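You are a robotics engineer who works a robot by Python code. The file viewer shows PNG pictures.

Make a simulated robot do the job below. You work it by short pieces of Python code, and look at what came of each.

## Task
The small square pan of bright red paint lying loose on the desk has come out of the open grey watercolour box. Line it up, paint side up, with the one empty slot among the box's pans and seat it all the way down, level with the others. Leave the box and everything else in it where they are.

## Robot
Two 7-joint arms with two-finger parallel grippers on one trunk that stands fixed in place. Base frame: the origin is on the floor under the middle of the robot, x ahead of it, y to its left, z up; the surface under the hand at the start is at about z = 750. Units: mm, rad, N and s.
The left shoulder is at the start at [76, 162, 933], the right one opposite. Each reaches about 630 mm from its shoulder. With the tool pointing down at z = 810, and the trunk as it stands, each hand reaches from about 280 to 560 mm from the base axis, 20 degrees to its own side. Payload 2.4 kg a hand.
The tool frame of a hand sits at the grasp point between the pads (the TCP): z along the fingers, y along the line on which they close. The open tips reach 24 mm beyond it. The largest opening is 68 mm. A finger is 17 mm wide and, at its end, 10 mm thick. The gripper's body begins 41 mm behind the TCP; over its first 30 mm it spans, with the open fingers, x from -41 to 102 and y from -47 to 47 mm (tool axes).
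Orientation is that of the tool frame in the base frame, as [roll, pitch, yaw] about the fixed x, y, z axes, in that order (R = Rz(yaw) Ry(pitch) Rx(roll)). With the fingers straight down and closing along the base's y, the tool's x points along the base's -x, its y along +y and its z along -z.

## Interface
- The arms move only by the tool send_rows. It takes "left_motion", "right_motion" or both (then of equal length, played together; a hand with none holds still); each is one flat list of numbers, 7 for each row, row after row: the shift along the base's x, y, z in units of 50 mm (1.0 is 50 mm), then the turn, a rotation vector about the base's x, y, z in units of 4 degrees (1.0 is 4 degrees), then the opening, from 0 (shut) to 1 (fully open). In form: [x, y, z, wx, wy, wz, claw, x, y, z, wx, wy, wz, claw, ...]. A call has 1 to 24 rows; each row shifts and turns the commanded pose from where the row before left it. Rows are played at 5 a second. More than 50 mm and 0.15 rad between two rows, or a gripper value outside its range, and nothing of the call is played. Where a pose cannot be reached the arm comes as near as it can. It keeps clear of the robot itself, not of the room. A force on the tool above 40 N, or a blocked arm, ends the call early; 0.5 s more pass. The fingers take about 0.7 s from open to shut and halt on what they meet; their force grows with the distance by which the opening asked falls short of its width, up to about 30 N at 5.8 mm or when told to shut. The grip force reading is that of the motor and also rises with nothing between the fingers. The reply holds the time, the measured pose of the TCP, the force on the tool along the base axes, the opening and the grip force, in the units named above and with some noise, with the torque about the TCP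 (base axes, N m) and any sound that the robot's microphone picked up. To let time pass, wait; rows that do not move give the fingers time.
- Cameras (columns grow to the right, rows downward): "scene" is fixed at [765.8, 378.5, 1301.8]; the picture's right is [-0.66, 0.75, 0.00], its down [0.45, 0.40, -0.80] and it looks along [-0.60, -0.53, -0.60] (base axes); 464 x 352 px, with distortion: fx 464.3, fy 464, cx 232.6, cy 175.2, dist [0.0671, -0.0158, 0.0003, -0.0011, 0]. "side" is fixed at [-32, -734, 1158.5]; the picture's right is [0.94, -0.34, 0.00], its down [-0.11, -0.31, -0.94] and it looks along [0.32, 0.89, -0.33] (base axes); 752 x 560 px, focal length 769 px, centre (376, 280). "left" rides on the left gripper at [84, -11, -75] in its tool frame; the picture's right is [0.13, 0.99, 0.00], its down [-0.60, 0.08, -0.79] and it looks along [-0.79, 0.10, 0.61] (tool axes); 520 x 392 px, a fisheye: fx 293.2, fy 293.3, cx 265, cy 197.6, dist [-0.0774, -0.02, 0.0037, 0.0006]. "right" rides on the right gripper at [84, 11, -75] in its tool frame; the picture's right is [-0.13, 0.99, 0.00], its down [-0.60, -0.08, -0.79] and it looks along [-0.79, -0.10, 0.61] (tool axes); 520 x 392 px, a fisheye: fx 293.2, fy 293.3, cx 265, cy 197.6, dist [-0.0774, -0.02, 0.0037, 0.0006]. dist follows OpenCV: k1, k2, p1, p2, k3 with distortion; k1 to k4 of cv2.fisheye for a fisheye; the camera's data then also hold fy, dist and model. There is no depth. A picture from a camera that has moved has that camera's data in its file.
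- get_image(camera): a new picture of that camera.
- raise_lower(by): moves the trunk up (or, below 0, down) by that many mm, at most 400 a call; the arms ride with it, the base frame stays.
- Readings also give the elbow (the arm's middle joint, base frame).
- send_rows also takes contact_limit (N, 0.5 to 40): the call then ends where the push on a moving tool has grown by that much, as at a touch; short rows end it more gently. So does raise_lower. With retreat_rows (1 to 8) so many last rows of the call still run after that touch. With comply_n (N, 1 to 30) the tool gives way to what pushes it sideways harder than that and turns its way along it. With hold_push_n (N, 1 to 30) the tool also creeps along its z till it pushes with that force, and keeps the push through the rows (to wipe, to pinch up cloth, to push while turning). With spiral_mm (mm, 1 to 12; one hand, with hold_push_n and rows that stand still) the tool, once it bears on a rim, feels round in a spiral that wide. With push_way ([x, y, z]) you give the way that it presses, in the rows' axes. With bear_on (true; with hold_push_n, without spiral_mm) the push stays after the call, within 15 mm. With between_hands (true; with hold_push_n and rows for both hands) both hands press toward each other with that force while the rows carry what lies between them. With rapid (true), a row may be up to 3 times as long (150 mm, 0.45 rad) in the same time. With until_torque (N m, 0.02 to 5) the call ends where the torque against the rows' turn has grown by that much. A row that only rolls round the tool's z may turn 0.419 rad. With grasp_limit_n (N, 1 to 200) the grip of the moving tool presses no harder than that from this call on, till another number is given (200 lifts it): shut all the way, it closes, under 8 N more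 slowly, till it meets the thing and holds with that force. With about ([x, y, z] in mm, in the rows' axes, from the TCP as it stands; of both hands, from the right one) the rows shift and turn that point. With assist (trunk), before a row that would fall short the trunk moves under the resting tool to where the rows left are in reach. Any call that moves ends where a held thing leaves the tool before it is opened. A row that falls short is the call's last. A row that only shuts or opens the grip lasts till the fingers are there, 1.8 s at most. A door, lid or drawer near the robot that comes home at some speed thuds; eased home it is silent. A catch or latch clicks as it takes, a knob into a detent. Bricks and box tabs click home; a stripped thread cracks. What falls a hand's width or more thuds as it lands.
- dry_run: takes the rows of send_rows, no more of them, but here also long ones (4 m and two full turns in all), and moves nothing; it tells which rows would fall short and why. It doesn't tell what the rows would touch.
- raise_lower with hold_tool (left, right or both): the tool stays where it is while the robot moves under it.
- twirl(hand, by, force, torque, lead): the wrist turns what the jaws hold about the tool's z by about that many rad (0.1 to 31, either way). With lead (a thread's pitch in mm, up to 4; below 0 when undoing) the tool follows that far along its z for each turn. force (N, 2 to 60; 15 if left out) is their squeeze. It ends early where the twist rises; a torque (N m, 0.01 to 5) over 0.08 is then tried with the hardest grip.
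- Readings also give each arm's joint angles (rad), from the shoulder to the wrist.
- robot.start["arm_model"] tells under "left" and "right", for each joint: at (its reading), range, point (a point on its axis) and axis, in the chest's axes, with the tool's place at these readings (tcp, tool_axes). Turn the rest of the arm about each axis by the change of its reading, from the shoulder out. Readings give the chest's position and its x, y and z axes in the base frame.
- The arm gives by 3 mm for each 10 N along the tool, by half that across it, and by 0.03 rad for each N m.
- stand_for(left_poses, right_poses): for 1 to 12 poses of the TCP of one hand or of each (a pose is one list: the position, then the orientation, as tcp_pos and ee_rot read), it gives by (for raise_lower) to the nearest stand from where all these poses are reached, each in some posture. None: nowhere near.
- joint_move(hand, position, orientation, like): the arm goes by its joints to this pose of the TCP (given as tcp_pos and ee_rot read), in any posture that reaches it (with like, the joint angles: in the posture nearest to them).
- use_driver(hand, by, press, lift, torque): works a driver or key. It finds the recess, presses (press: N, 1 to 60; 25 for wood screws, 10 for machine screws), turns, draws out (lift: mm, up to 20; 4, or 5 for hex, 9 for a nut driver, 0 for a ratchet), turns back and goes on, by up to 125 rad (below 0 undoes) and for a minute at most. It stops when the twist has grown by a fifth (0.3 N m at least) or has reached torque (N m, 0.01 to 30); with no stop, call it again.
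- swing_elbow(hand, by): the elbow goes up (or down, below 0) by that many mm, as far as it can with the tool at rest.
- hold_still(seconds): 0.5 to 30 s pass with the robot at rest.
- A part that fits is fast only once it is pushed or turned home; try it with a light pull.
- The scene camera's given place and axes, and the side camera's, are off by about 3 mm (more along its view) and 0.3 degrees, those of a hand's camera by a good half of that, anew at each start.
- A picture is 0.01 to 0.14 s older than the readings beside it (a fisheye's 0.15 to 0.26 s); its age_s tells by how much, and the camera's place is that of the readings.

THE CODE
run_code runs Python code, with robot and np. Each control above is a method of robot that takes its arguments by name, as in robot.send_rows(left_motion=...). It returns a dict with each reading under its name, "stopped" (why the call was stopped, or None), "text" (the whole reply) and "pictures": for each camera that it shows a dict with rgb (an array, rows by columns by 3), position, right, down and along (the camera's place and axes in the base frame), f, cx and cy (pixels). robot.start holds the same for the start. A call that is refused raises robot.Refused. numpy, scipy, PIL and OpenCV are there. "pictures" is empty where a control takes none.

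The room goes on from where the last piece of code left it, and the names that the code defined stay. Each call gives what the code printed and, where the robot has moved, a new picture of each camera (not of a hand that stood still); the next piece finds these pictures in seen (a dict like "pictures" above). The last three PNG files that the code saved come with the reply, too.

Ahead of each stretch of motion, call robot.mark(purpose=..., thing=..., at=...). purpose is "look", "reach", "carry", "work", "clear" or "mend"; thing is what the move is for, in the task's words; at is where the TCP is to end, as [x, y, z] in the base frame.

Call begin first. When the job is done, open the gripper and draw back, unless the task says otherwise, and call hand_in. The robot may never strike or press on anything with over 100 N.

Request:
begin()

```text
The code runs in /workdir/runs/start0.
time_s: 0.0
left_tcp_pos: [321.1, 54.9, 1080.9]
left_ee_rot: [3.141, 0.0, -3.141]
left_contact_force: [-0.8, -0.1, 1.9]
left_wrist_torque: [-0.02, 0.0, 0.0]
left_gripper_width: 68.0
left_finger_force: 0.1
left_joint angles: [2.859, 0.288, -1.824, 1.18, 2.503, -2.009, 0.976]
left_elbow: [198.8, 205.6, 1136.3]
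right_tcp_pos: [252.4, -208.9, 980.8]
right_ee_rot: [-3.141, -0.001, 3.14]
right_contact_force: [0.2, -0.1, -0.4]
right_wrist_torque: [-0.04, 0.02, 0.0]
right_gripper_width: 68.0
right_finger_force: 0.1
right_joint angles: [2.824, 1.14, -1.721, 2.079, 2.365, -2.012, 1.093]
right_elbow: [143.4, -369.7, 1037.7]
trunk travel left (down, up): [-150.0, 700.0]
chest position: [60.4, -1.4, 937.1]
chest axes: [[0.9726, 0.0001, -0.2324], [0.0002, 1.0, 0.0012], [0.2324, -0.0013, 0.9726]]
at 0 s; pictures: scene, right, left, side
```

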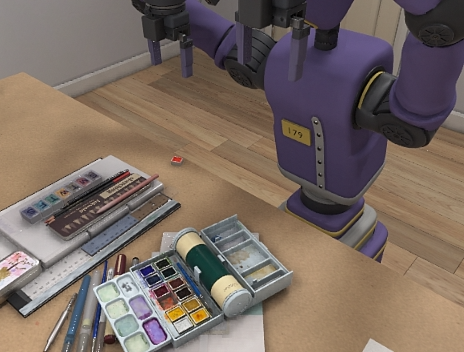

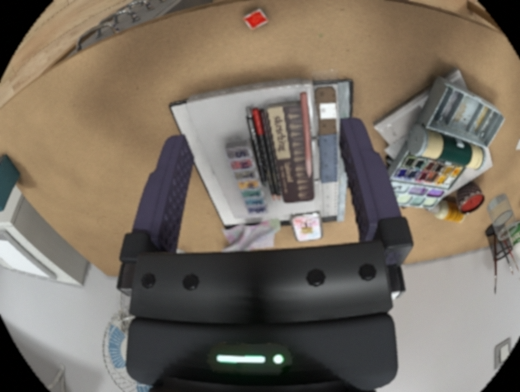

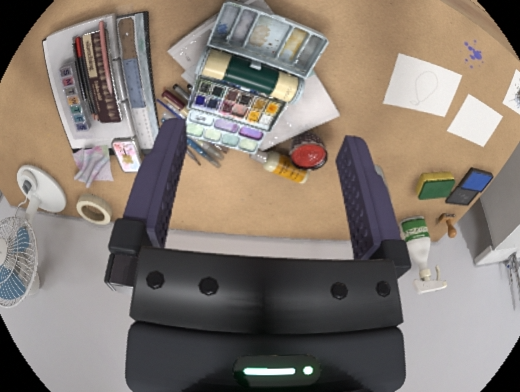

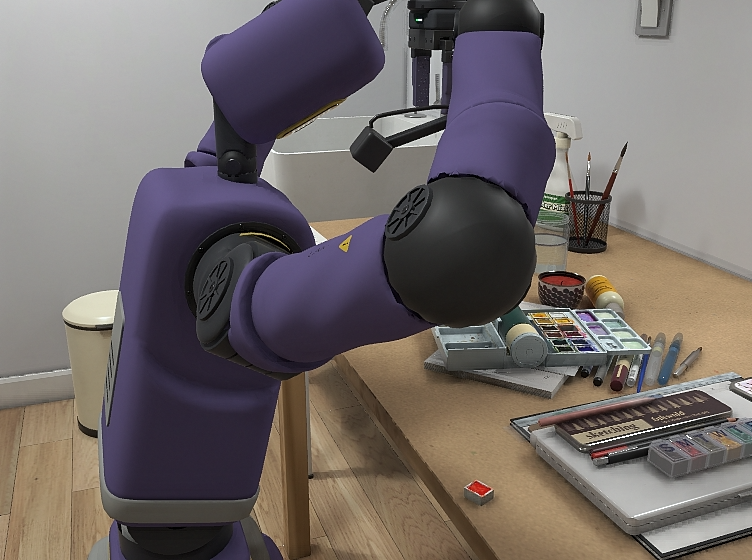

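```python
import numpy as np, cv2
from PIL import Image
S=robot.start
print(S.keys())
P=S['pictures']
for k,v in P.items():
    print(k,{a:b for a,b in v.items() if a!='rgb'})
    Image.fromarray(v['rgb']).save(f'start_{k}.png')
def crop(p,box,s,name):
    im=Image.fromarray(p['rgb']).crop(box); im=im.resize((im.width*s,im.height*s),Image.BICUBIC); im.save(name)
crop(P['scene'],(80,200,310,352),5,'a.png')
crop(P['left'],(160,0,350,190),6,'b.png')
crop(P['side'],(410,270,680,520),4,'c.png')
print(S['arm_model'])
```

```text
dict_keys(['stopped', 'text', 'time_s', 'left_tcp_pos', 'left_ee_rot', 'left_contact_force', 'left_wrist_torque', 'left_gripper_width', 'left_finger_force', 'left_joint angles', 'left_elbow', 'right_tcp_pos', 'right_ee_rot', 'right_contact_force', 'right_wrist_torque', 'right_gripper_width', 'right_finger_force', 'right_joint angles', 'right_elbow', 'trunk travel left (down, up)', 'chest position', 'chest axes', 'pictures', 'arm_model'])
scene {'position': array([ 765.8,  378.5, 1301.8]), 'right': array([-0.6593,  0.7518,  0.    ]), 'down': array([ 0.4541,  0.3983, -0.797 ]), 'along': array([-0.5992, -0.5255, -0.604 ]), 'f': 464.3, 'cx': 232.6, 'cy': 175.2, 'fy': 464.0, 'dist': array([ 0.0671, -0.0158,  0.0003, -0.0011,  0.    ]), 'model': 'radial', 'age_s': 0.102}
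right {'position': array([ 169.8, -197.9, 1054.6]), 'right': array([1.274e-01, 9.919e-01, 6.000e-04]), 'down': array([ 0.6037, -0.078 ,  0.7934]), 'along': array([ 0.787 , -0.1008, -0.6088]), 'f': 293.2, 'cx': 265.0, 'cy': 197.6, 'fy': 293.3, 'dist': array([-0.0774, -0.02  ,  0.0037,  0.0006]), 'model': 'fisheye', 'age_s': 0.239}
left {'position': array([ 238.2,   44.4, 1158.1]), 'right': array([-0.1274,  0.9919,  0.0015]), 'down': array([0.6047, 0.0765, 0.7928]), 'along': array([ 0.7862,  0.1019, -0.6095]), 'f': 293.2, 'cx': 265.0, 'cy': 197.6, 'fy': 293.3, 'dist': array([-0.0774, -0.02  ,  0.0037,  0.0006]), 'model': 'fisheye', 'age_s': 0.187}
side {'position': array([ -32. , -734. , 1158.5]), 'right': array([ 0.939, -0.344,  0.   ]), 'down': array([-0.1139, -0.3108, -0.9436]), 'along': array([ 0.3246,  0.886 , -0.331 ]), 'f': 769.3, 'cx': 376.0, 'cy': 280.0, 'age_s': 0.083}
{'left': {'at': [2.85972, 0.28746, -1.82404, 1.17967, 2.50367, -2.00887, 0.97634], 'range': [[-1.15192, 2.96706], [-0.40143, 2.56563], [-2.56563, 2.56563], [0.03491, 2.51327], [-2.86234, 2.86234], [-2.00713, 2.00713], [-3.00197, 3.00197]], 'point': [[15.5, 102.3, -0.5], [15.6, 163.4, -0.6], [34.4, 183.8, 65.6], [86.6, 207.1, 225.1], [117.5, 170.3, 283.1], [176.4, 57.8, 363.2], [189.4, 57.7, 309.8]], 'axis': [[-0.0003, -1.0, 0.0012], [-0.9618, 0.0006, 0.2736], [-0.2625, -0.2846, -0.922], [0.9118, 0.2397, -0.3335], [-0.3921, 0.7497, -0.5332], [-0.8052, -0.5599, -0.1951], [-0.2365, 0.0015, 0.9716]], 'slides': [False, False, False, False, False, False, False], 'tcp': [215.6, 57.5, 201.9], 'tool_axes': [[-0.9716, 0.0002, -0.2365], [0.0005, 1.0, -0.0014], [0.2365, -0.0015, -0.9716]]}, 'right': {'at': [2.82342, 1.14057, -1.72072, 2.07851, 2.36422, -2.01306, 1.09223], 'range': [[-1.15192, 2.96706], [-0.40143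, 2.56563], [-2.56563, 2.56563], [0.03491, 2.51327], [-2.86234, 2.86234], [-2.00713, 2.00713], [-3.00197, 3.00197]], 'point': [[15.5, -99.9, -0.3], [15.5, -161.1, -0.2], [24.7, -226.3, 28.3], [57.1, -367.5, 116.1], [86.9, -326.3, 171.8], [132.5, -205.8, 248.8], [145.5, -205.9, 195.3]], 'axis': [[-0.0003, -1.0, 0.0012], [0.9513, -0.0006, -0.3083], [0.1283, -0.9084, 0.3979], [-0.8987, 0.0631, 0.4339], [0.304, 0.8029, 0.5129], [0.8622, -0.4608, 0.2103], [0.2361, -0.0018, -0.9717]], 'slides': [False, False, False, False, False, False, False], 'tcp': [171.7, -206.1, 87.5], 'tool_axes': [[-0.9717, 0.0002, -0.2361], [0.0007, 1.0, -0.0017], [0.2361, -0.0018, -0.9717]]}}
at 0 s; pictures: a.png, b.png, c.png
```

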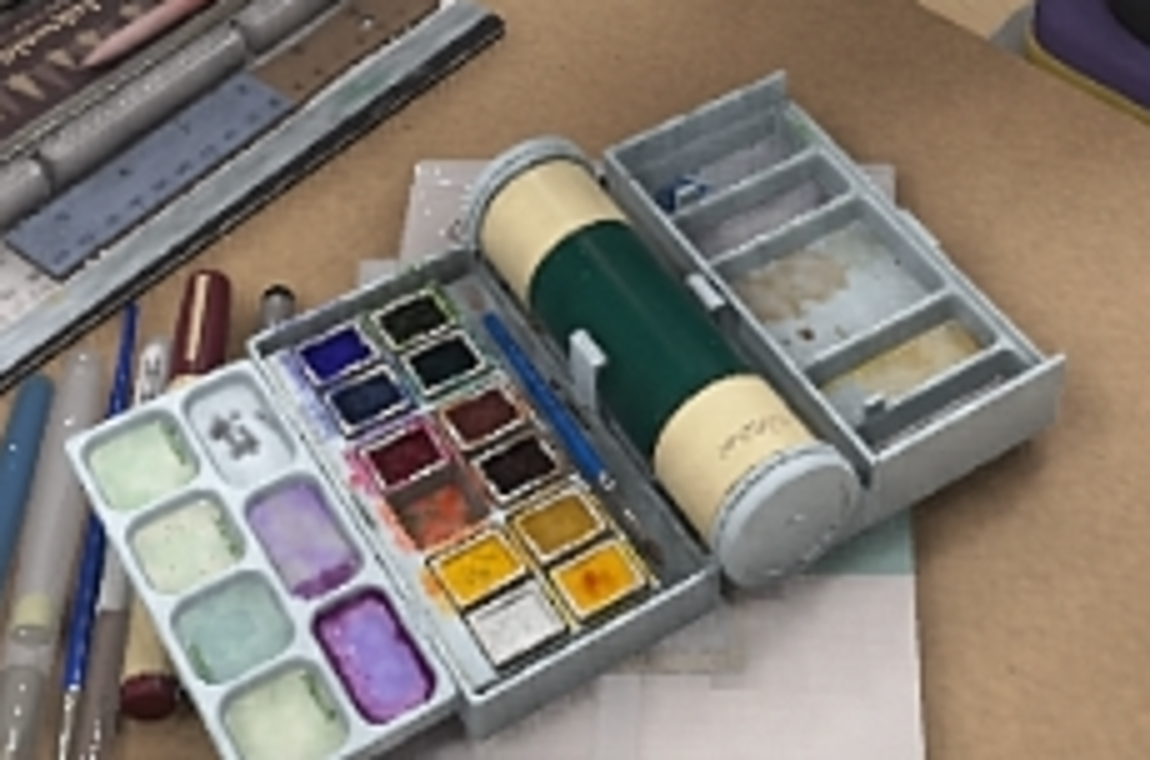

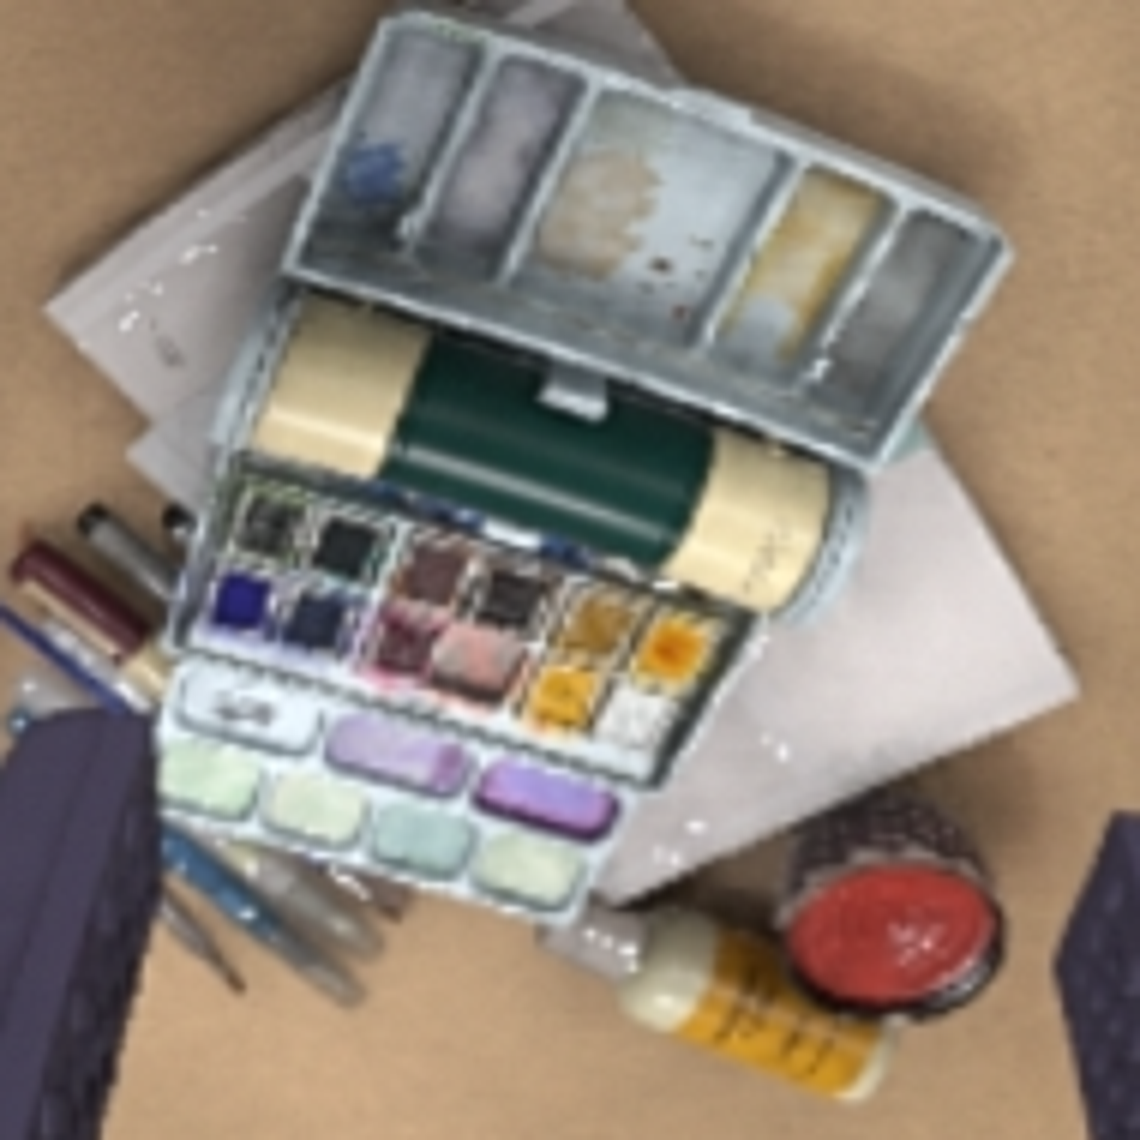

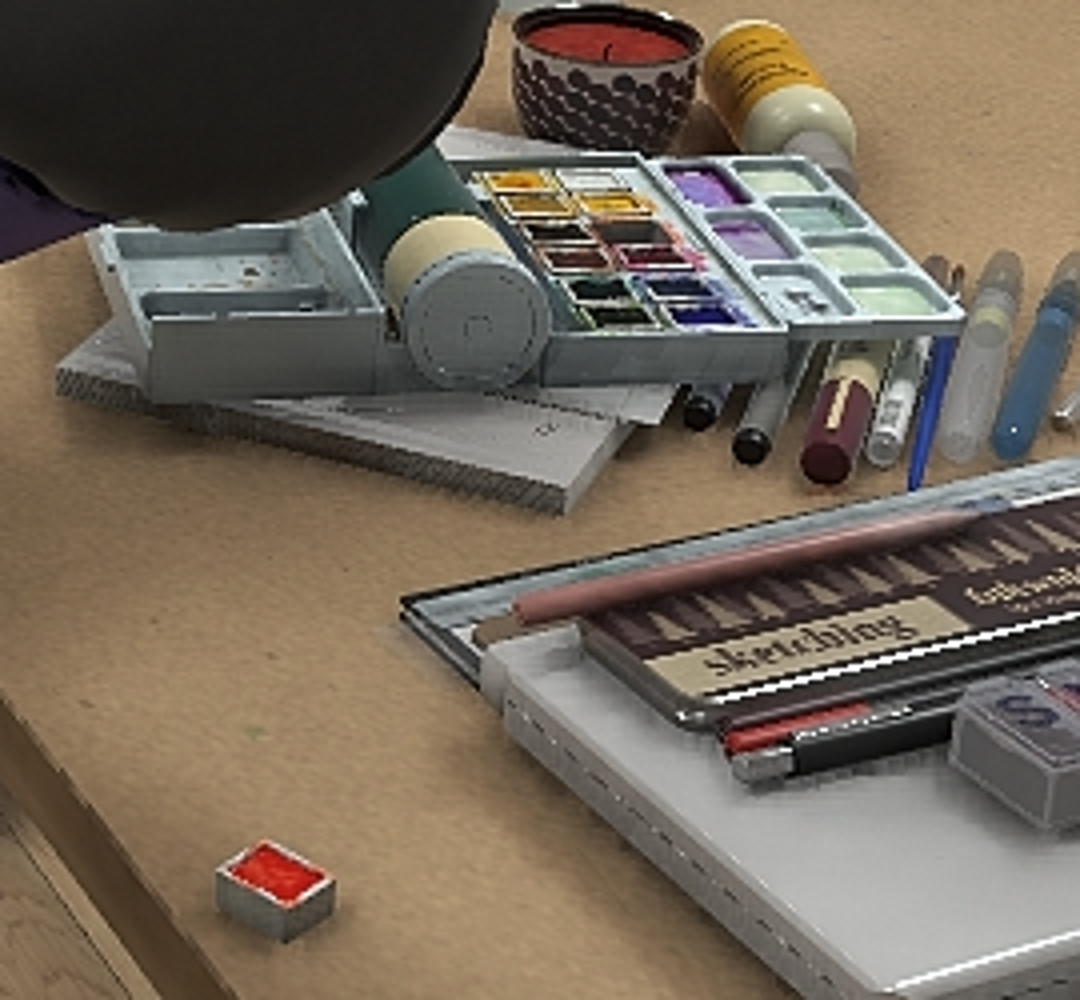

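```python
from scipy.spatial.transform import Rotation as Rot
from scipy.optimize import least_squares
def K(p): return np.array([[p['f'],0,p['cx']],[0,p.get('fy',p['f']),p['cy']],[0,0,1.]])
def Rc(p):
    M=np.array([p['right'],p['down'],p['along']],float).T
    u,s,vt=np.linalg.svd(M); return u@vt
def ray(p,uv):
    uv=np.array(uv,float).reshape(-1,1,2)
    m=p.get('model')
    if m=='fisheye': n=cv2.fisheye.undistortPoints(uv,K(p),np.array(p['dist'],float))
    elif m=='radial': n=cv2.undistortPoints(uv,K(p),np.array(p['dist'],float))
    else: n=cv2.undistortPoints(uv,K(p),None)
    n=n.reshape(-1,2); d=np.c_[n,np.ones(len(n))]@Rc(p).T
    return (d/np.linalg.norm(d,axis=1)[:,None])
def proj(p,X):
    X=np.array(X,float).reshape(-1,3); c=(X-p['position'])@Rc(p)
    m=p.get('model'); z=np.zeros(3)
    if m=='fisheye': uv,_=cv2.fisheye.projectPoints(c.reshape(-1,1,3),z,z,K(p),np.array(p['dist'],float))
    else: uv,_=cv2.projectPoints(c.reshape(-1,1,3),z,z,K(p),np.array(p['dist'],float) if m=='radial' else None)
    return uv.reshape(-1,2)
def onz(p,uv,z):
    d=ray(p,uv); t=(z-p['position'][2])/d[:,2]; return p['position']+d*t[:,None]
def tri(obs):
    A=np.zeros((3,3));b=np.zeros(3)
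    for p,uv in obs:
        d=ray(p,uv)[0];M=np.eye(3)-np.outer(d,d);A+=M;b+=M@p['position']
    X=np.linalg.solve(A,b)
    return X,[np.round(proj(p,X)[0]-uv,1) for p,uv in obs]
np.set_printoptions(precision=2,suppress=True,linewidth=150)
print('pan',tri([(P['side'],(410+276/4-.5,270+872/4-.5)),(P['scene'],(176.7,159.5)),(P['right'],(256,18))]))
print('slot',tri([(P['side'],(410+632/4-.5,270+232/4-.5)),(P['scene'],(80+432/5-.5,200+505/5-.5)),(P['left'],(160+475/6-.5,660/6-.5))]))
print('blue',tri([(P['side'],(410+705/4-.5,270+316/4-.5)),(P['scene'],(80+335/5-.5,200+353/5-.5)),(P['left'],(160+243/6-.5,600/6-.5))]))
print('yel',tri([(P['side'],(410+520/4-.5,270+181/4-.5)),(P['scene'],(80+595/5-.5,200+580/5-.5)),(P['left'],(160+675/6-.5,650/6-.5))]))
print('white',tri([(P['side'],(410+593/4-.5,270+180/4-.5)),(P['scene'],(80+515/5-.5,200+625/5-.5)),(P['left'],(160+635/6-.5,718/6-.5))]))
print('green',tri([(P['side'],(410+622/4-.5,270+316/4-.5)),(P['scene'],(80+412/5-.5,200+317/5-.5)),(P['left'],(160+270/6-.5,525/6-.5))]))
crop(P['scene'],(160,145,195,175),24,'a.png')
crop(P['right'],(235,0,278,38),20,'b.png')
crop(P['side'],(455,470,505,515),20,'c.png')
```

```text
pan (array([ 256.03, -217.26,  755.78]), [array([1.7, 2.2]), array([ 1.1, -0.8]), array([0.8, 1.1])])
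slot (array([514.68,  38.1 , 771.53]), [array([1.1, 1.4]), array([ 1.7, -0.9]), array([0.2, 1.1])])
blue (array([498.02, -24.81, 772.17]), [array([0.5, 0.9]), array([ 0.7, -0.6]), array([0.3, 0.6])])
yel (array([503.95,  89.94, 772.09]), [array([0.4, 0.7]), array([ 1.1, -0.3]), array([-0.3,  0.7])])
white (array([527.96,  83.02, 771.86]), [array([0.4, 0.6]), array([ 0.6, -0.4]), array([0.2, 0.4])])
green (array([473.62, -17.69, 772.7 ]), [array([0.6, 1.1]), array([ 0.9, -0.7]), array([0.3, 0.8])])
at 0 s; pictures: a.png, b.png, c.png
```

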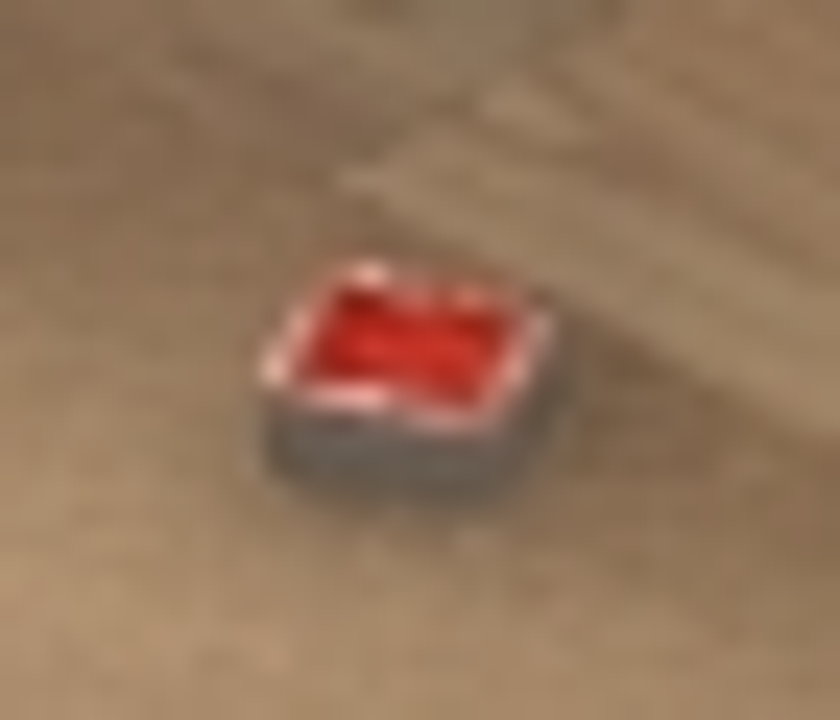

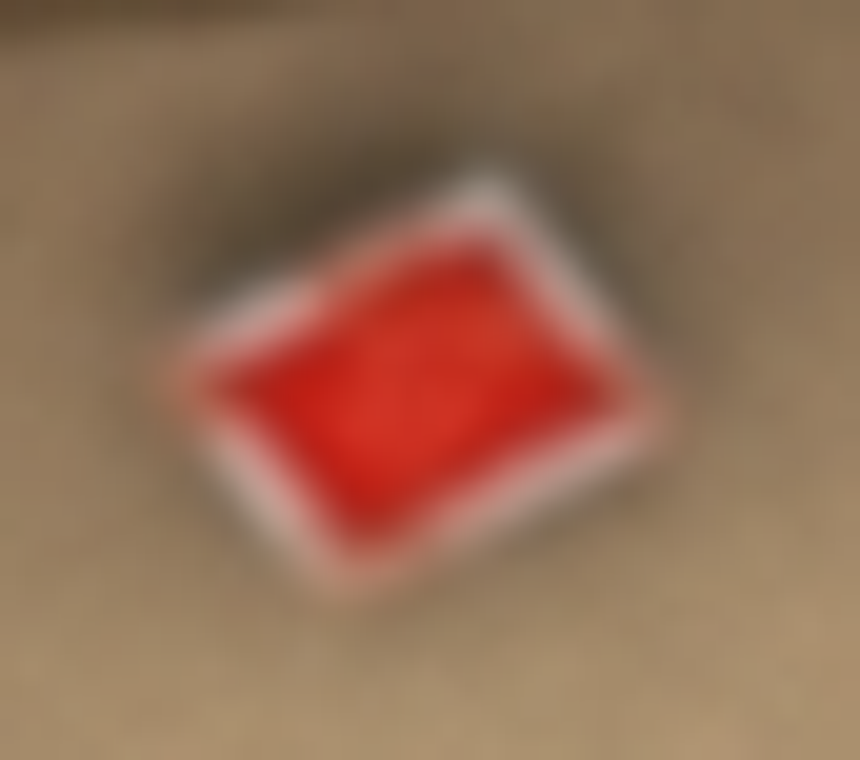

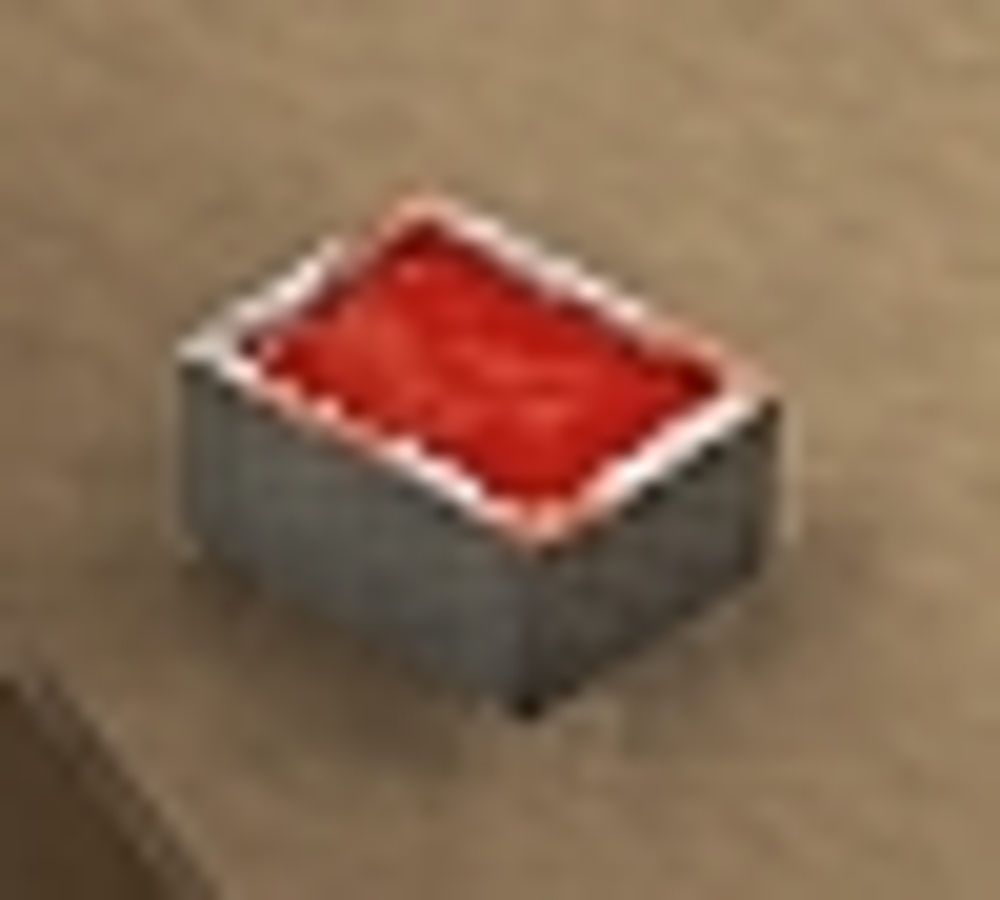

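```python
def u(pts,o,s): return np.array(pts,float)/s+np.array(o)-.5
cs=u([(178,352),(420,192),(785,392),(540,548)],(455,470),20)
cr=u([(495,160),(685,420),(345,612),(150,380)],(235,0),20)
for z in (756,760):
  for p,c in ((P['side'],cs),(P['right'],cr)):
    X=onz(p,c,z);print(z,X.mean(0));print(X)
    e=np.roll(X,-1,0)-X;print(np.linalg.norm(e,axis=1),np.degrees(np.arctan2(e[:,1],e[:,0])))
# height
b=u([(528,718)],(455,470),20)
top=onz(P['side'],cs[3],758)[0]
for h in range(7,13): print(h,proj(P['side'],top-[0,0,h]),b)
# orthorectify box
def ortho(p,c,z,half,res,ang=0):
    n=int(2*half*res); g=(np.arange(n)+.5)/res-half
    a=np.radians(ang); ex=np.array([np.cos(a),np.sin(a),0]); ey=np.array([-np.sin(a),np.cos(a),0])
    V,U=np.meshgrid(g,g,indexing='ij')
    X=np.array([c[0],c[1],z])+(-V[...,None])*ex+(-U[...,None])*ey   # up = ex, left = ey
    uv=proj(p,X.reshape(-1,3)).reshape(n,n,2).astype(np.float32)
    return cv2.remap(p['rgb'],uv[...,0],uv[...,1],cv2.INTER_CUBIC)
ims=[ortho(P[k],(503,33),772,75,4,-16) for k in ('scene','left','side')]
Image.fromarray(np.hstack(ims)).save('a.png')
```

```text
756 [ 255.68 -214.71  756.  ]
[[ 243.62 -208.88  756.  ]
 [ 259.48 -201.45  756.  ]
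 [ 267.64 -220.92  756.  ]
 [ 251.99 -227.58  756.  ]]
[17.52 21.12 17.01 20.48] [  25.11  -67.27 -156.98  114.1 ]
756 [ 255.74 -218.72  756.  ]
[[ 242.12 -212.88  756.  ]
 [ 259.3  -205.33  756.  ]
 [ 268.73 -224.41  756.  ]
 [ 252.8  -232.24  756.  ]]
[18.76 21.28 17.75 22.11] [  23.71  -63.7  -153.82  118.87]
760 [ 252.82 -219.87  760.  ]
[[ 240.88 -214.1   760.  ]
 [ 256.59 -206.74  760.  ]
 [ 264.67 -226.02  760.  ]
 [ 249.16 -232.61  760.  ]]
[17.35 20.91 16.84 20.28] [  25.11  -67.27 -156.98  114.1 ]
760 [ 254.58 -218.44  760.  ]
[[ 241.15 -212.68  760.  ]
 [ 258.1  -205.23  760.  ]
 [ 267.4  -224.05  760.  ]
 [ 251.68 -231.78  760.  ]]
[18.51 20.99 17.51 21.81] [  23.71  -63.7  -153.82  118.87]
7 [[481.14 503.7 ]] [[480.9 505.4]]
8 [[481.09 504.67]] [[480.9 505.4]]
9 [[481.03 505.64]] [[480.9 505.4]]
10 [[480.98 506.6 ]] [[480.9 505.4]]
11 [[480.93 507.57]] [[480.9 505.4]]
12 [[480.88 508.53]] [[480.9 505.4]]
at 0 s; pictures: a.png
```

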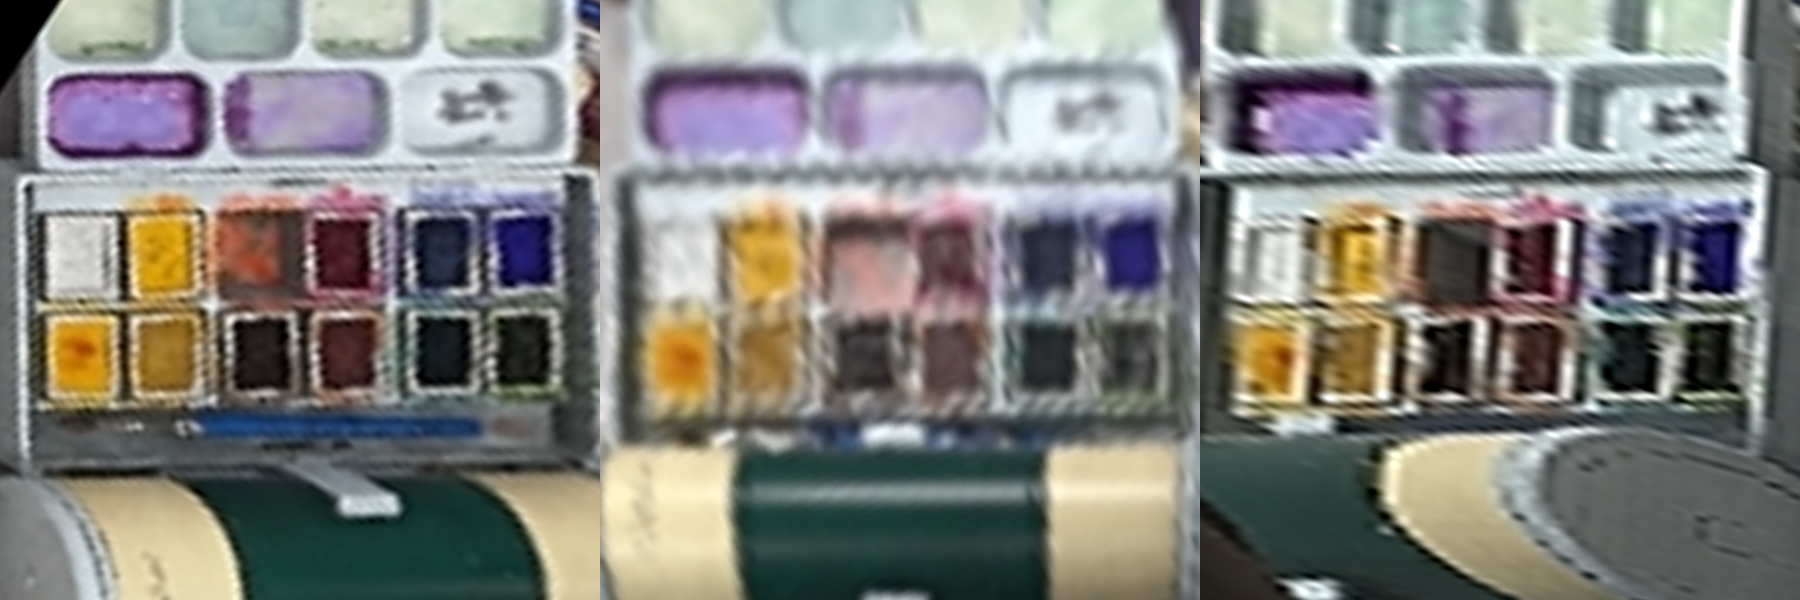

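```python
def Rdown(yaw): return Rot.from_euler('z',yaw,degrees=True)*Rot.from_euler('xyz',[np.pi,0,np.pi])
def pose(r,h='right'): return np.array(r[h+'_tcp_pos'],float),Rot.from_euler('xyz',r[h+'_ee_rot'])
def ease(n):
    t=np.arange(n+1)/n; return 0.5*t+0.5*(3*t**2-2*t**3) if n>2 else t
def mkrows(p0,R0,p1,R1,g0,g1,n):
    s=ease(n); ds=np.diff(s); rv=np.degrees((R1*R0.inv()).as_rotvec())
    return [list((np.array(p1)-p0)*d/50)+list(rv*d/4)+[g0+(g1-g0)*si] for d,si in zip(ds,s[1:])]
def flat(rows): return [float(x) for r in rows for x in r]
p0,R0=pose(S)
print(robot.stand_for(right_poses=[[255,-218,778]+list(Rdown(-66).as_euler('xyz')),[515,38,796]+list(Rdown(-16).as_euler('xyz')),[515,38,840]+list(Rdown(-16).as_euler('xyz'))]))
rows=mkrows(p0,R0,[255,-218,778],Rdown(-66),1,.5,10)+mkrows(np.array([255,-218,778]),Rdown(-66),[290,-180,850],Rdown(-60),.5,.5,3)+mkrows(np.array([290,-180,850]),Rdown(-60),[515,38,840],Rdown(-16),.5,.5,9)+mkrows(np.array([515,38,840]),Rdown(-16),[515,38,794],Rdown(-16),.5,.5,2)
print(robot.dry_run(right_motion=flat(rows)))
```

```text
{'stopped': None, 'text': 'by: None', 'by': None, 'pictures': {}}
{'stopped': None, 'text': 'right hand would fall short: row 9, 21, 22 (row 9: joint 4 at its end (1 is at the shoulder); short by 18.0 mm and 0.105 rad; no clear posture reaches the last pose from here; it does with the tool turned by [0.262, -0.454, 0.0] rad about the base axes; with assist the robot looks for a place from which the rows are in reach)', 'right hand would fall short': 'row 9, 21, 22 (row 9: joint 4 at its end (1 is at the shoulder); short by 18.0 mm and 0.105 rad; no clear posture reaches the last pose from here; it does with the tool turned by [0.262, -0.454, 0.0] rad about the base axes; with assist the robot looks for a place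 from which the rows are in reach)', 'pictures': {}}
at 0 s; pictures: scene, side
```

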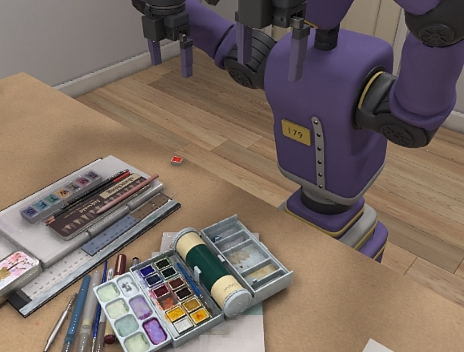

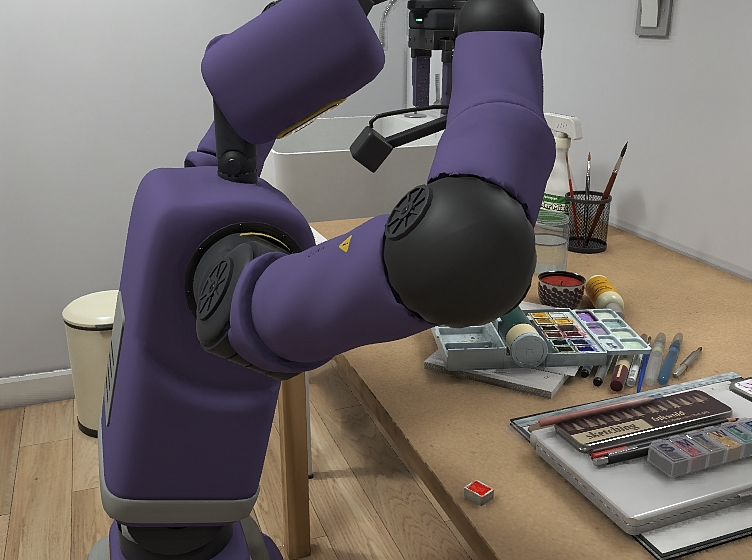

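```python
def ps(p,yaw): return list(map(float,p))+list(map(float,Rdown(yaw).as_euler('xyz')))
for h in ('right','left'):
    for nm,pp in (('pan-66',[ps([255,-218,778],-66)]),('pan24',[ps([255,-218,778],24)]),('pan114',[ps([255,-218,778],114)]),('pan-156',[ps([255,-218,778],-156)]),
                  ('slot-16',[ps([515,38,794],-16)]),('slot-16hi',[ps([515,38,830],-16)]),('slot74',[ps([515,38,794],74)]),('slot-106',[ps([515,38,794],-106)]),
                  ('both',[ps([255,-218,778],-66),ps([515,38,794],-16),ps([515,38,820],-16)])):
        print(h,nm,robot.stand_for(**{h+'_poses':pp})['text'])
```

```text
right pan-66 by: -100.0
right pan24 by: -100.0
right pan114 by: -100.0
right pan-156 by: -100.0
right slot-16 by: None
right slot-16hi by: None
right slot74 by: None
right slot-106 by: None
right both by: None
left pan-66 by: None
left pan24 by: None
left pan114 by: None
left pan-156 by: None
left slot-16 by: None
left slot-16hi by: None
left slot74 by: None
left slot-106 by: None
left both by: None
at 0 s; pictures: scene, side
```

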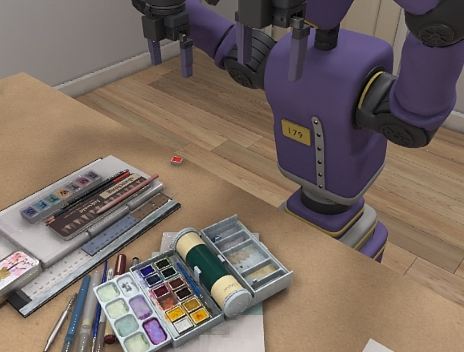

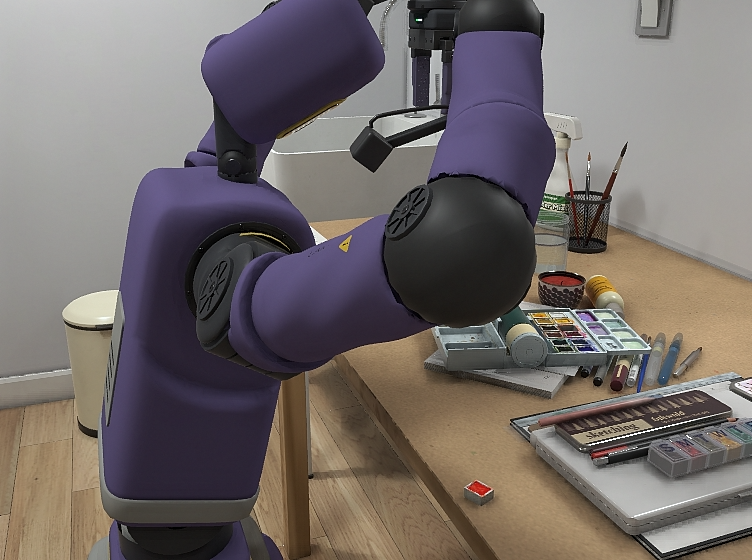

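```python
def Rl(yaw,lean): return Rot.from_euler('z',yaw,degrees=True)*Rot.from_euler('y',-lean,degrees=True)*Rdown(0)
def dry(way,h='right',r=None):
    p,R=pose(r or S,h); rows=[]
    for q,Q,n in way:
        rows+=mkrows(p,R,q,Q,.5,.5,n); p,R=np.array(q,float),Q
    return robot.dry_run(**{h+'_motion':flat(rows)})['text']
for yaw,sg in ((-16,1),(74,-1),(-106,0)):
  if sg==0: continue
  for lean in (8,12,15,18,22):
    print('slot',yaw,lean*sg, dry([([400,-100,900],Rl(yaw/2,lean*sg),4),([512,38,830],Rl(yaw,lean*sg),4),([512,38,795],Rl(yaw,lean*sg),2)])[:330])
print('left',dry([([512,38,830],Rl(-16,0),6),([515,38,795],Rl(-16,0),2)],'left'))
crop(P['scene'],(130,0,320,100),6,'a.png')
crop(P['side'],(340,0,480,180),6,'b.png')
```

```text
slot -16 8 right hand would fall short: row 8 (row 8: the arm is stretched; short by 4.0 mm and 0.0 rad; another posture of the arm reaches the last pose; with assist the robot looks for a place from which the rows are in reach)
slot -16 12 every row is in reach
slot -16 15 every row is in reach
slot -16 18 every row is in reach
slot -16 22 every row is in reach
slot 74 -8 right hand would fall short: row 7, 8, 9, 10 (row 7: the arm is stretched; short by 10.0 mm and 0.035 rad; no clear posture reaches the last pose from here; it does with the tool turned by [0.262, -0.454, 0.052] rad about the base axes; with assist the robot looks for a place from which the rows are in reach)
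slot 74 -12 right hand would fall short: row 7, 8, 9, 10 (row 7: the arm is stretched; short by 21.0 mm and 0.07 rad; no clear posture reaches the last pose from here; it does with the tool turned by [0.262, -0.454, 0.07] rad about the base axes; with assist the robot looks for a place from which the rows are in reach)
slot 74 -15 right hand would fall short: row 7, 8, 9, 10 (row 7: the arm is stretched; short by 30.0 mm and 0.087 rad; no clear posture reaches the last pose from here; it does with the tool turned by [0.262, -0.454, 0.087] rad about the base axes; with assist the robot looks for a place from which the rows are in reach)
slot 74 -18 right hand would fall short: row 7, 8, 9, 10 (row 7: the arm is stretched; short by 40.0 mm and 0.122 rad; no clear posture reaches the last pose from here; it does with the tool turned by [0.262, -0.436, 0.122] rad about the base axes; with assist the robot looks for a place from which the rows are in reach)
slot 74 -22 right hand would fall short: row 7, 8, 9, 10 (row 7: joint 6 at its end (1 is at the shoulder); short by 53.0 mm and 0.175 rad; no clear posture reaches the last pose from here; with assist the robot looks for a place from which the rows are in reach)
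left every row is in reach
at 0 s; pictures: scene, side, a.png, b.png
```

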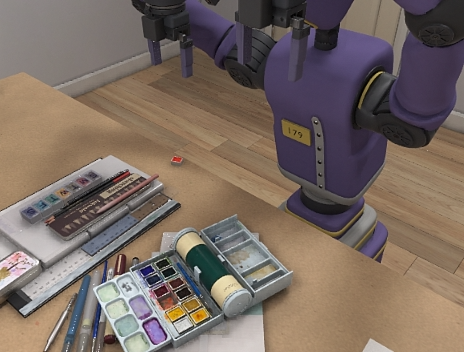

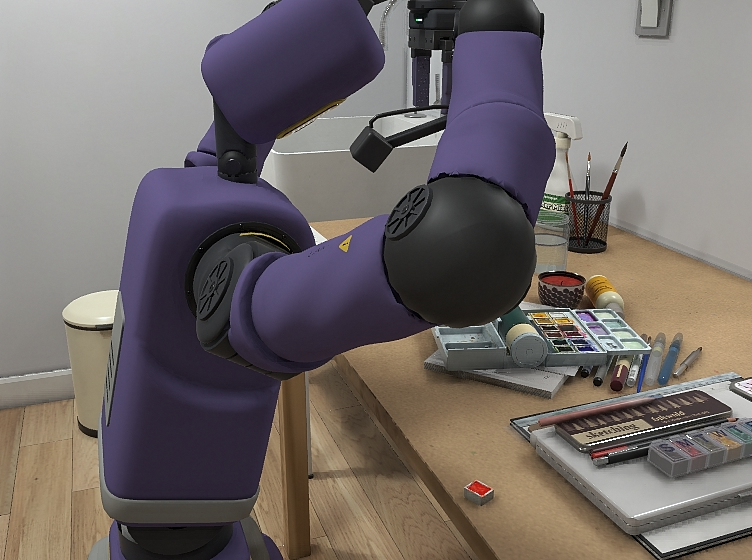

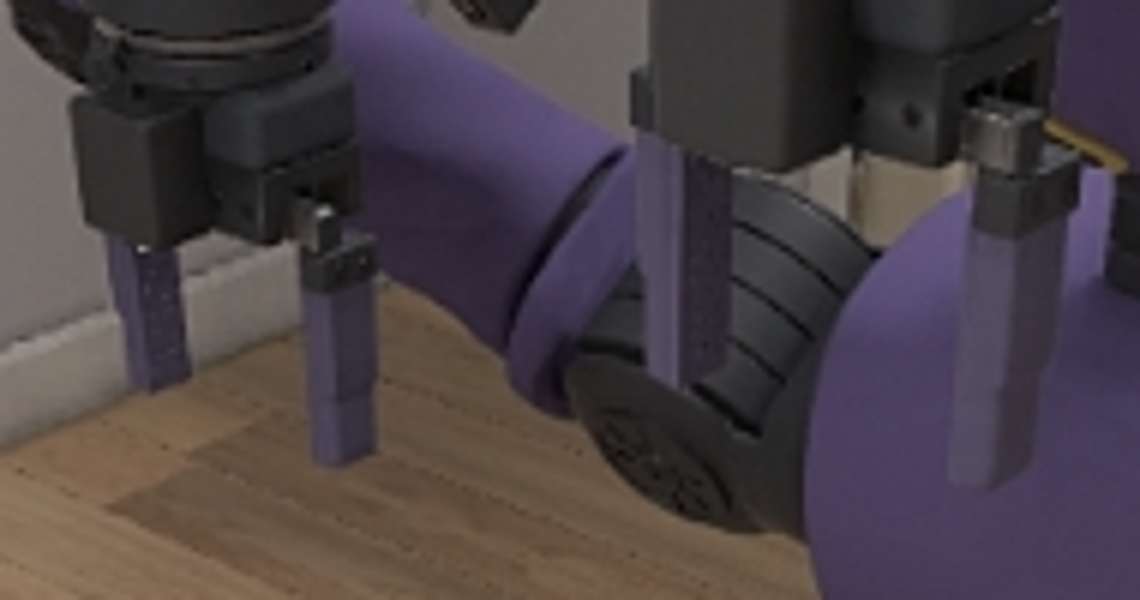

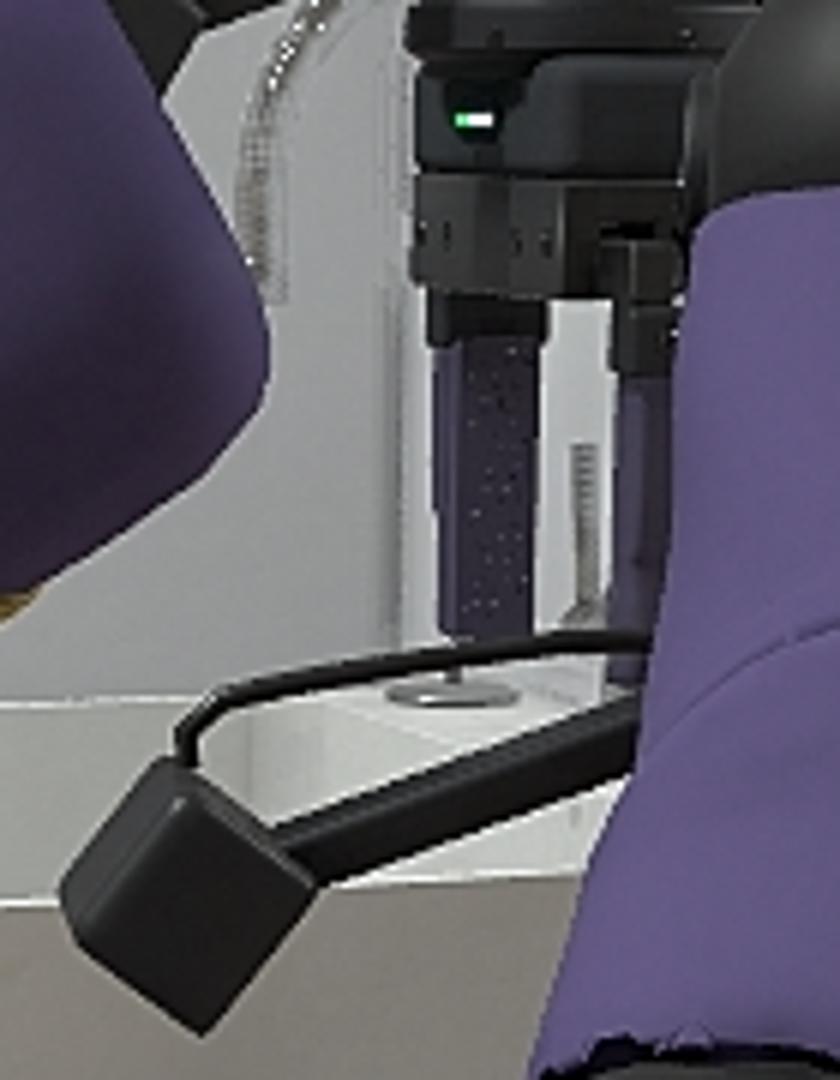

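```python
def tcp_for(tip,R): return np.array(tip,float)-R.apply([0,0,24])
def path_yaw(p0,y0,l0,p1,y1,l1,n):
    return [(np.array(p0)+(np.array(p1)-np.array(p0))*k/n, Rl(y0+(y1-y0)*k/n,l0+(l1-l0)*k/n),1) for k in range(1,n+1)]
for nm,yp,ys,sg in (('B',114,-16,1),('Bp',-66,-196,-1),('Ap',24,-106,-1),('A0',24,74,1),('B0',-66,-16,1)):
  for lean in (10,13,16,20):
    l=lean*sg
    a=tcp_for([255,-218,755],Rl(yp,l)); b=tcp_for([515,38,773],Rl(ys,l))
    way=path_yaw(p0,0,0,a+[0,0,50],yp,l,6)+[(a,Rl(yp,l),2),(a+[10,0,60],Rl(yp,l),2)]+path_yaw(a+[10,0,60],yp,l,b+[0,0,30],ys,l,8)+[(b,Rl(ys,l),2)]
    print(nm,l,dry(way)[:260])
```

```text
B 10 every row is in reach
B 13 every row is in reach
B 16 every row is in reach
B 20 every row is in reach
Bp -10 right hand would fall short: row 14, 15, 16, 17, 18, 19, 20 (row 14: joint 3, 7 at its end (1 is at the shoulder); short by 15.0 mm and 0.105 rad; another posture of the arm reaches the last pose; with assist the robot looks for a place from which the rows are
Bp -13 right hand would fall short: row 14, 15, 16, 17, 18, 19, 20 (row 14: joint 3, 7 at its end (1 is at the shoulder); short by 15.0 mm and 0.105 rad; another posture of the arm reaches the last pose; with assist the robot looks for a place from which the rows are
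Bp -16 right hand would fall short: row 14, 15, 16, 17, 18, 19, 20 (row 14: joint 3, 7 at its end (1 is at the shoulder); short by 20.0 mm and 0.122 rad; another posture of the arm reaches the last pose; with assist the robot looks for a place from which the rows are
Bp -20 right hand would fall short: row 14, 15, 16, 17, 18, 19, 20 (row 14: joint 3, 7 at its end (1 is at the shoulder); short by 22.0 mm and 0.14 rad; another posture of the arm reaches the last pose; with assist the robot looks for a place from which the rows are 
Ap -10 every row is in reach
Ap -13 every row is in reach
Ap -16 every row is in reach
Ap -20 every row is in reach
A0 10 right hand would fall short: row 4, 5, 6, 7, 8, 18 (row 4: the arm would meet the robot's body; short by 12.0 mm and 0.035 rad; another posture of the arm reaches the last pose; with assist the robot looks for a place from which the rows are in reach)
A0 13 right hand would fall short: row 4, 5, 6, 7, 8, 18 (row 4: the arm would meet the robot's body; short by 18.0 mm and 0.052 rad; another posture of the arm reaches the last pose; with assist the robot looks for a place from which the rows are in reach)
A0 16 right hand would fall short: row 4, 5, 6, 7, 8, 18 (row 4: the arm would meet the robot's body; short by 23.0 mm and 0.07 rad; another posture of the arm reaches the last pose; with assist the robot looks for a place from which the rows are in reach)
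A0 20 right hand would fall short: row 3, 4, 5, 6, 7, 8, 18 (row 3: the arm would meet the robot's body; short by 3.0 mm and 0.017 rad; another posture of the arm reaches the last pose; with assist the robot looks for a place from which the rows are in reach)
B0 10 right hand would fall short: row 5, 6, 7, 8, 9 (row 5: joint 4 at its end (1 is at the shoulder); short by 12.0 mm and 0.087 rad; another posture of the arm reaches the last pose; with assist the robot looks for a place from which the rows are in reach)
B0 13 right hand would fall short: row 5, 6, 7, 8, 9, 10 (row 5: joint 4 at its end (1 is at the shoulder); short by 20.0 mm and 0.157 rad; another posture of the arm reaches the last pose; with assist the robot looks for a place from which the rows are in reach)
B0 16 right hand would fall short: row 4, 5, 6, 7, 8, 9, 10 (row 4: joint 4 at its end (1 is at the shoulder); short by 4.0 mm and 0.017 rad; another posture of the arm reaches the last pose; with assist the robot looks for a place from which the rows are in reach)
B0 20 right hand would fall short: row 4, 5, 6, 7, 8, 9, 10 (row 4: joint 4 at its end (1 is at the shoulder); short by 11.0 mm and 0.087 rad; another posture of the arm reaches the last pose; with assist the robot looks for a place from which the rows are in reach)
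at 0 s; pictures: scene, side
```

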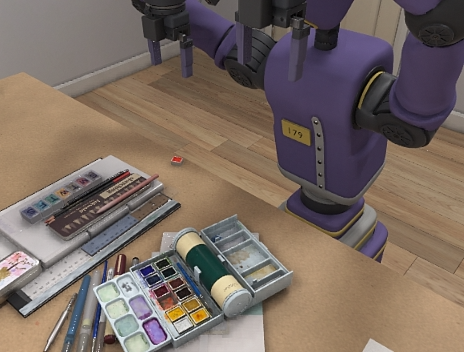

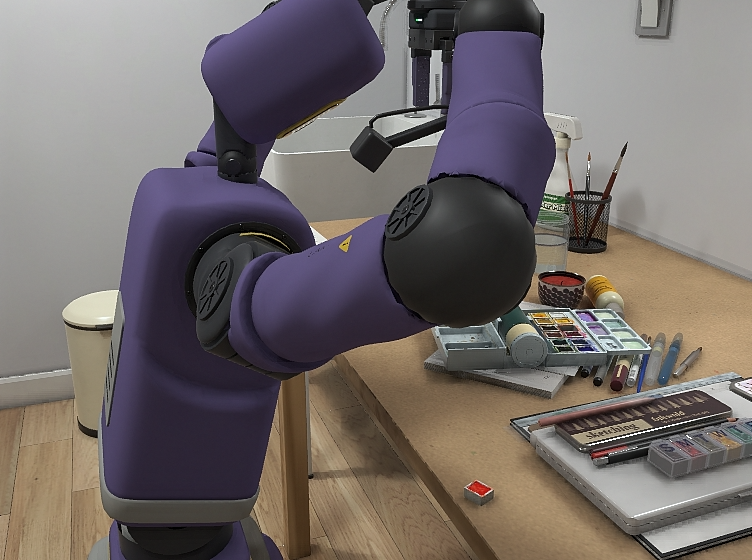

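```python
LEAN=12
def curve_rows(pfun,Rfun,gfun,n):
    s=ease(n); rows=[]
    for a,b in zip(s[:-1],s[1:]):
        rows.append(list((pfun(b)-pfun(a))/50)+list(np.degrees((Rfun(b)*Rfun(a).inv()).as_rotvec())/4)+[float(gfun(b))])
    return rows
Rp=Rl(114,LEAN)
hov=tcp_for([255,-218,790],Rp)
rows=curve_rows(lambda s:p0+(hov-p0)*s, lambda s:Rl(114*s,LEAN*s), lambda s:1-0.5*s,18)
print(hov,np.abs(np.array(rows)).max(0))
d=robot.dry_run(right_motion=flat(rows));print(d['text'])
if 'every row' in d['text']:
    robot.mark(purpose='reach',thing='red paint pan',at=[float(x) for x in tcp_for([255,-218,756],Rp)])
    r=robot.send_rows(right_motion=flat(rows)); print(r['text'])
```

```text
[ 257.03 -222.56  813.48] [0.01 0.02 0.23 0.19 0.16 1.97 0.98]
every row is in reach
time_s: 5.5
left_tcp_pos: [321.2, 55.2, 1080.6]
left_ee_rot: [3.141, -0.002, -3.141]
left_contact_force: [0.1, 0.2, -0.4]
left_wrist_torque: [-0.04, 0.05, -0.01]
left_gripper_width: 68.0
left_finger_force: 0.0
left_joint angles: [2.859, 0.288, -1.824, 1.18, 2.503, -2.011, 0.976]
left_elbow: [194.4, 206.2, 1134.3]
right_tcp_pos: [257.1, -221.4, 813.4]
right_ee_rot: [-3.14, 0.21, -1.151]
right_contact_force: [0.5, 1.2, 0.9]
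right_wrist_torque: [-0.01, -0.03, -0.02]
right_gripper_width: 34.3
right_finger_force: 0.1
right_joint angles: [2.208, 1.55, -1.749, 2.405, 1.934, -1.623, -1.105]
right_elbow: [103.5, -400.6, 939.5]
right joints allow a turn about the tool's z of: [4.014, -1.745]
trunk travel left (down, up): [-150.0, 700.0]
chest position: [60.3, -1.6, 937.1]
chest axes: [[0.9726, 0.0003, -0.2323], [0.0, 1.0, 0.0015], [0.2323, -0.0015, 0.9726]]
at 6 s; pictures: scene, right, side
```

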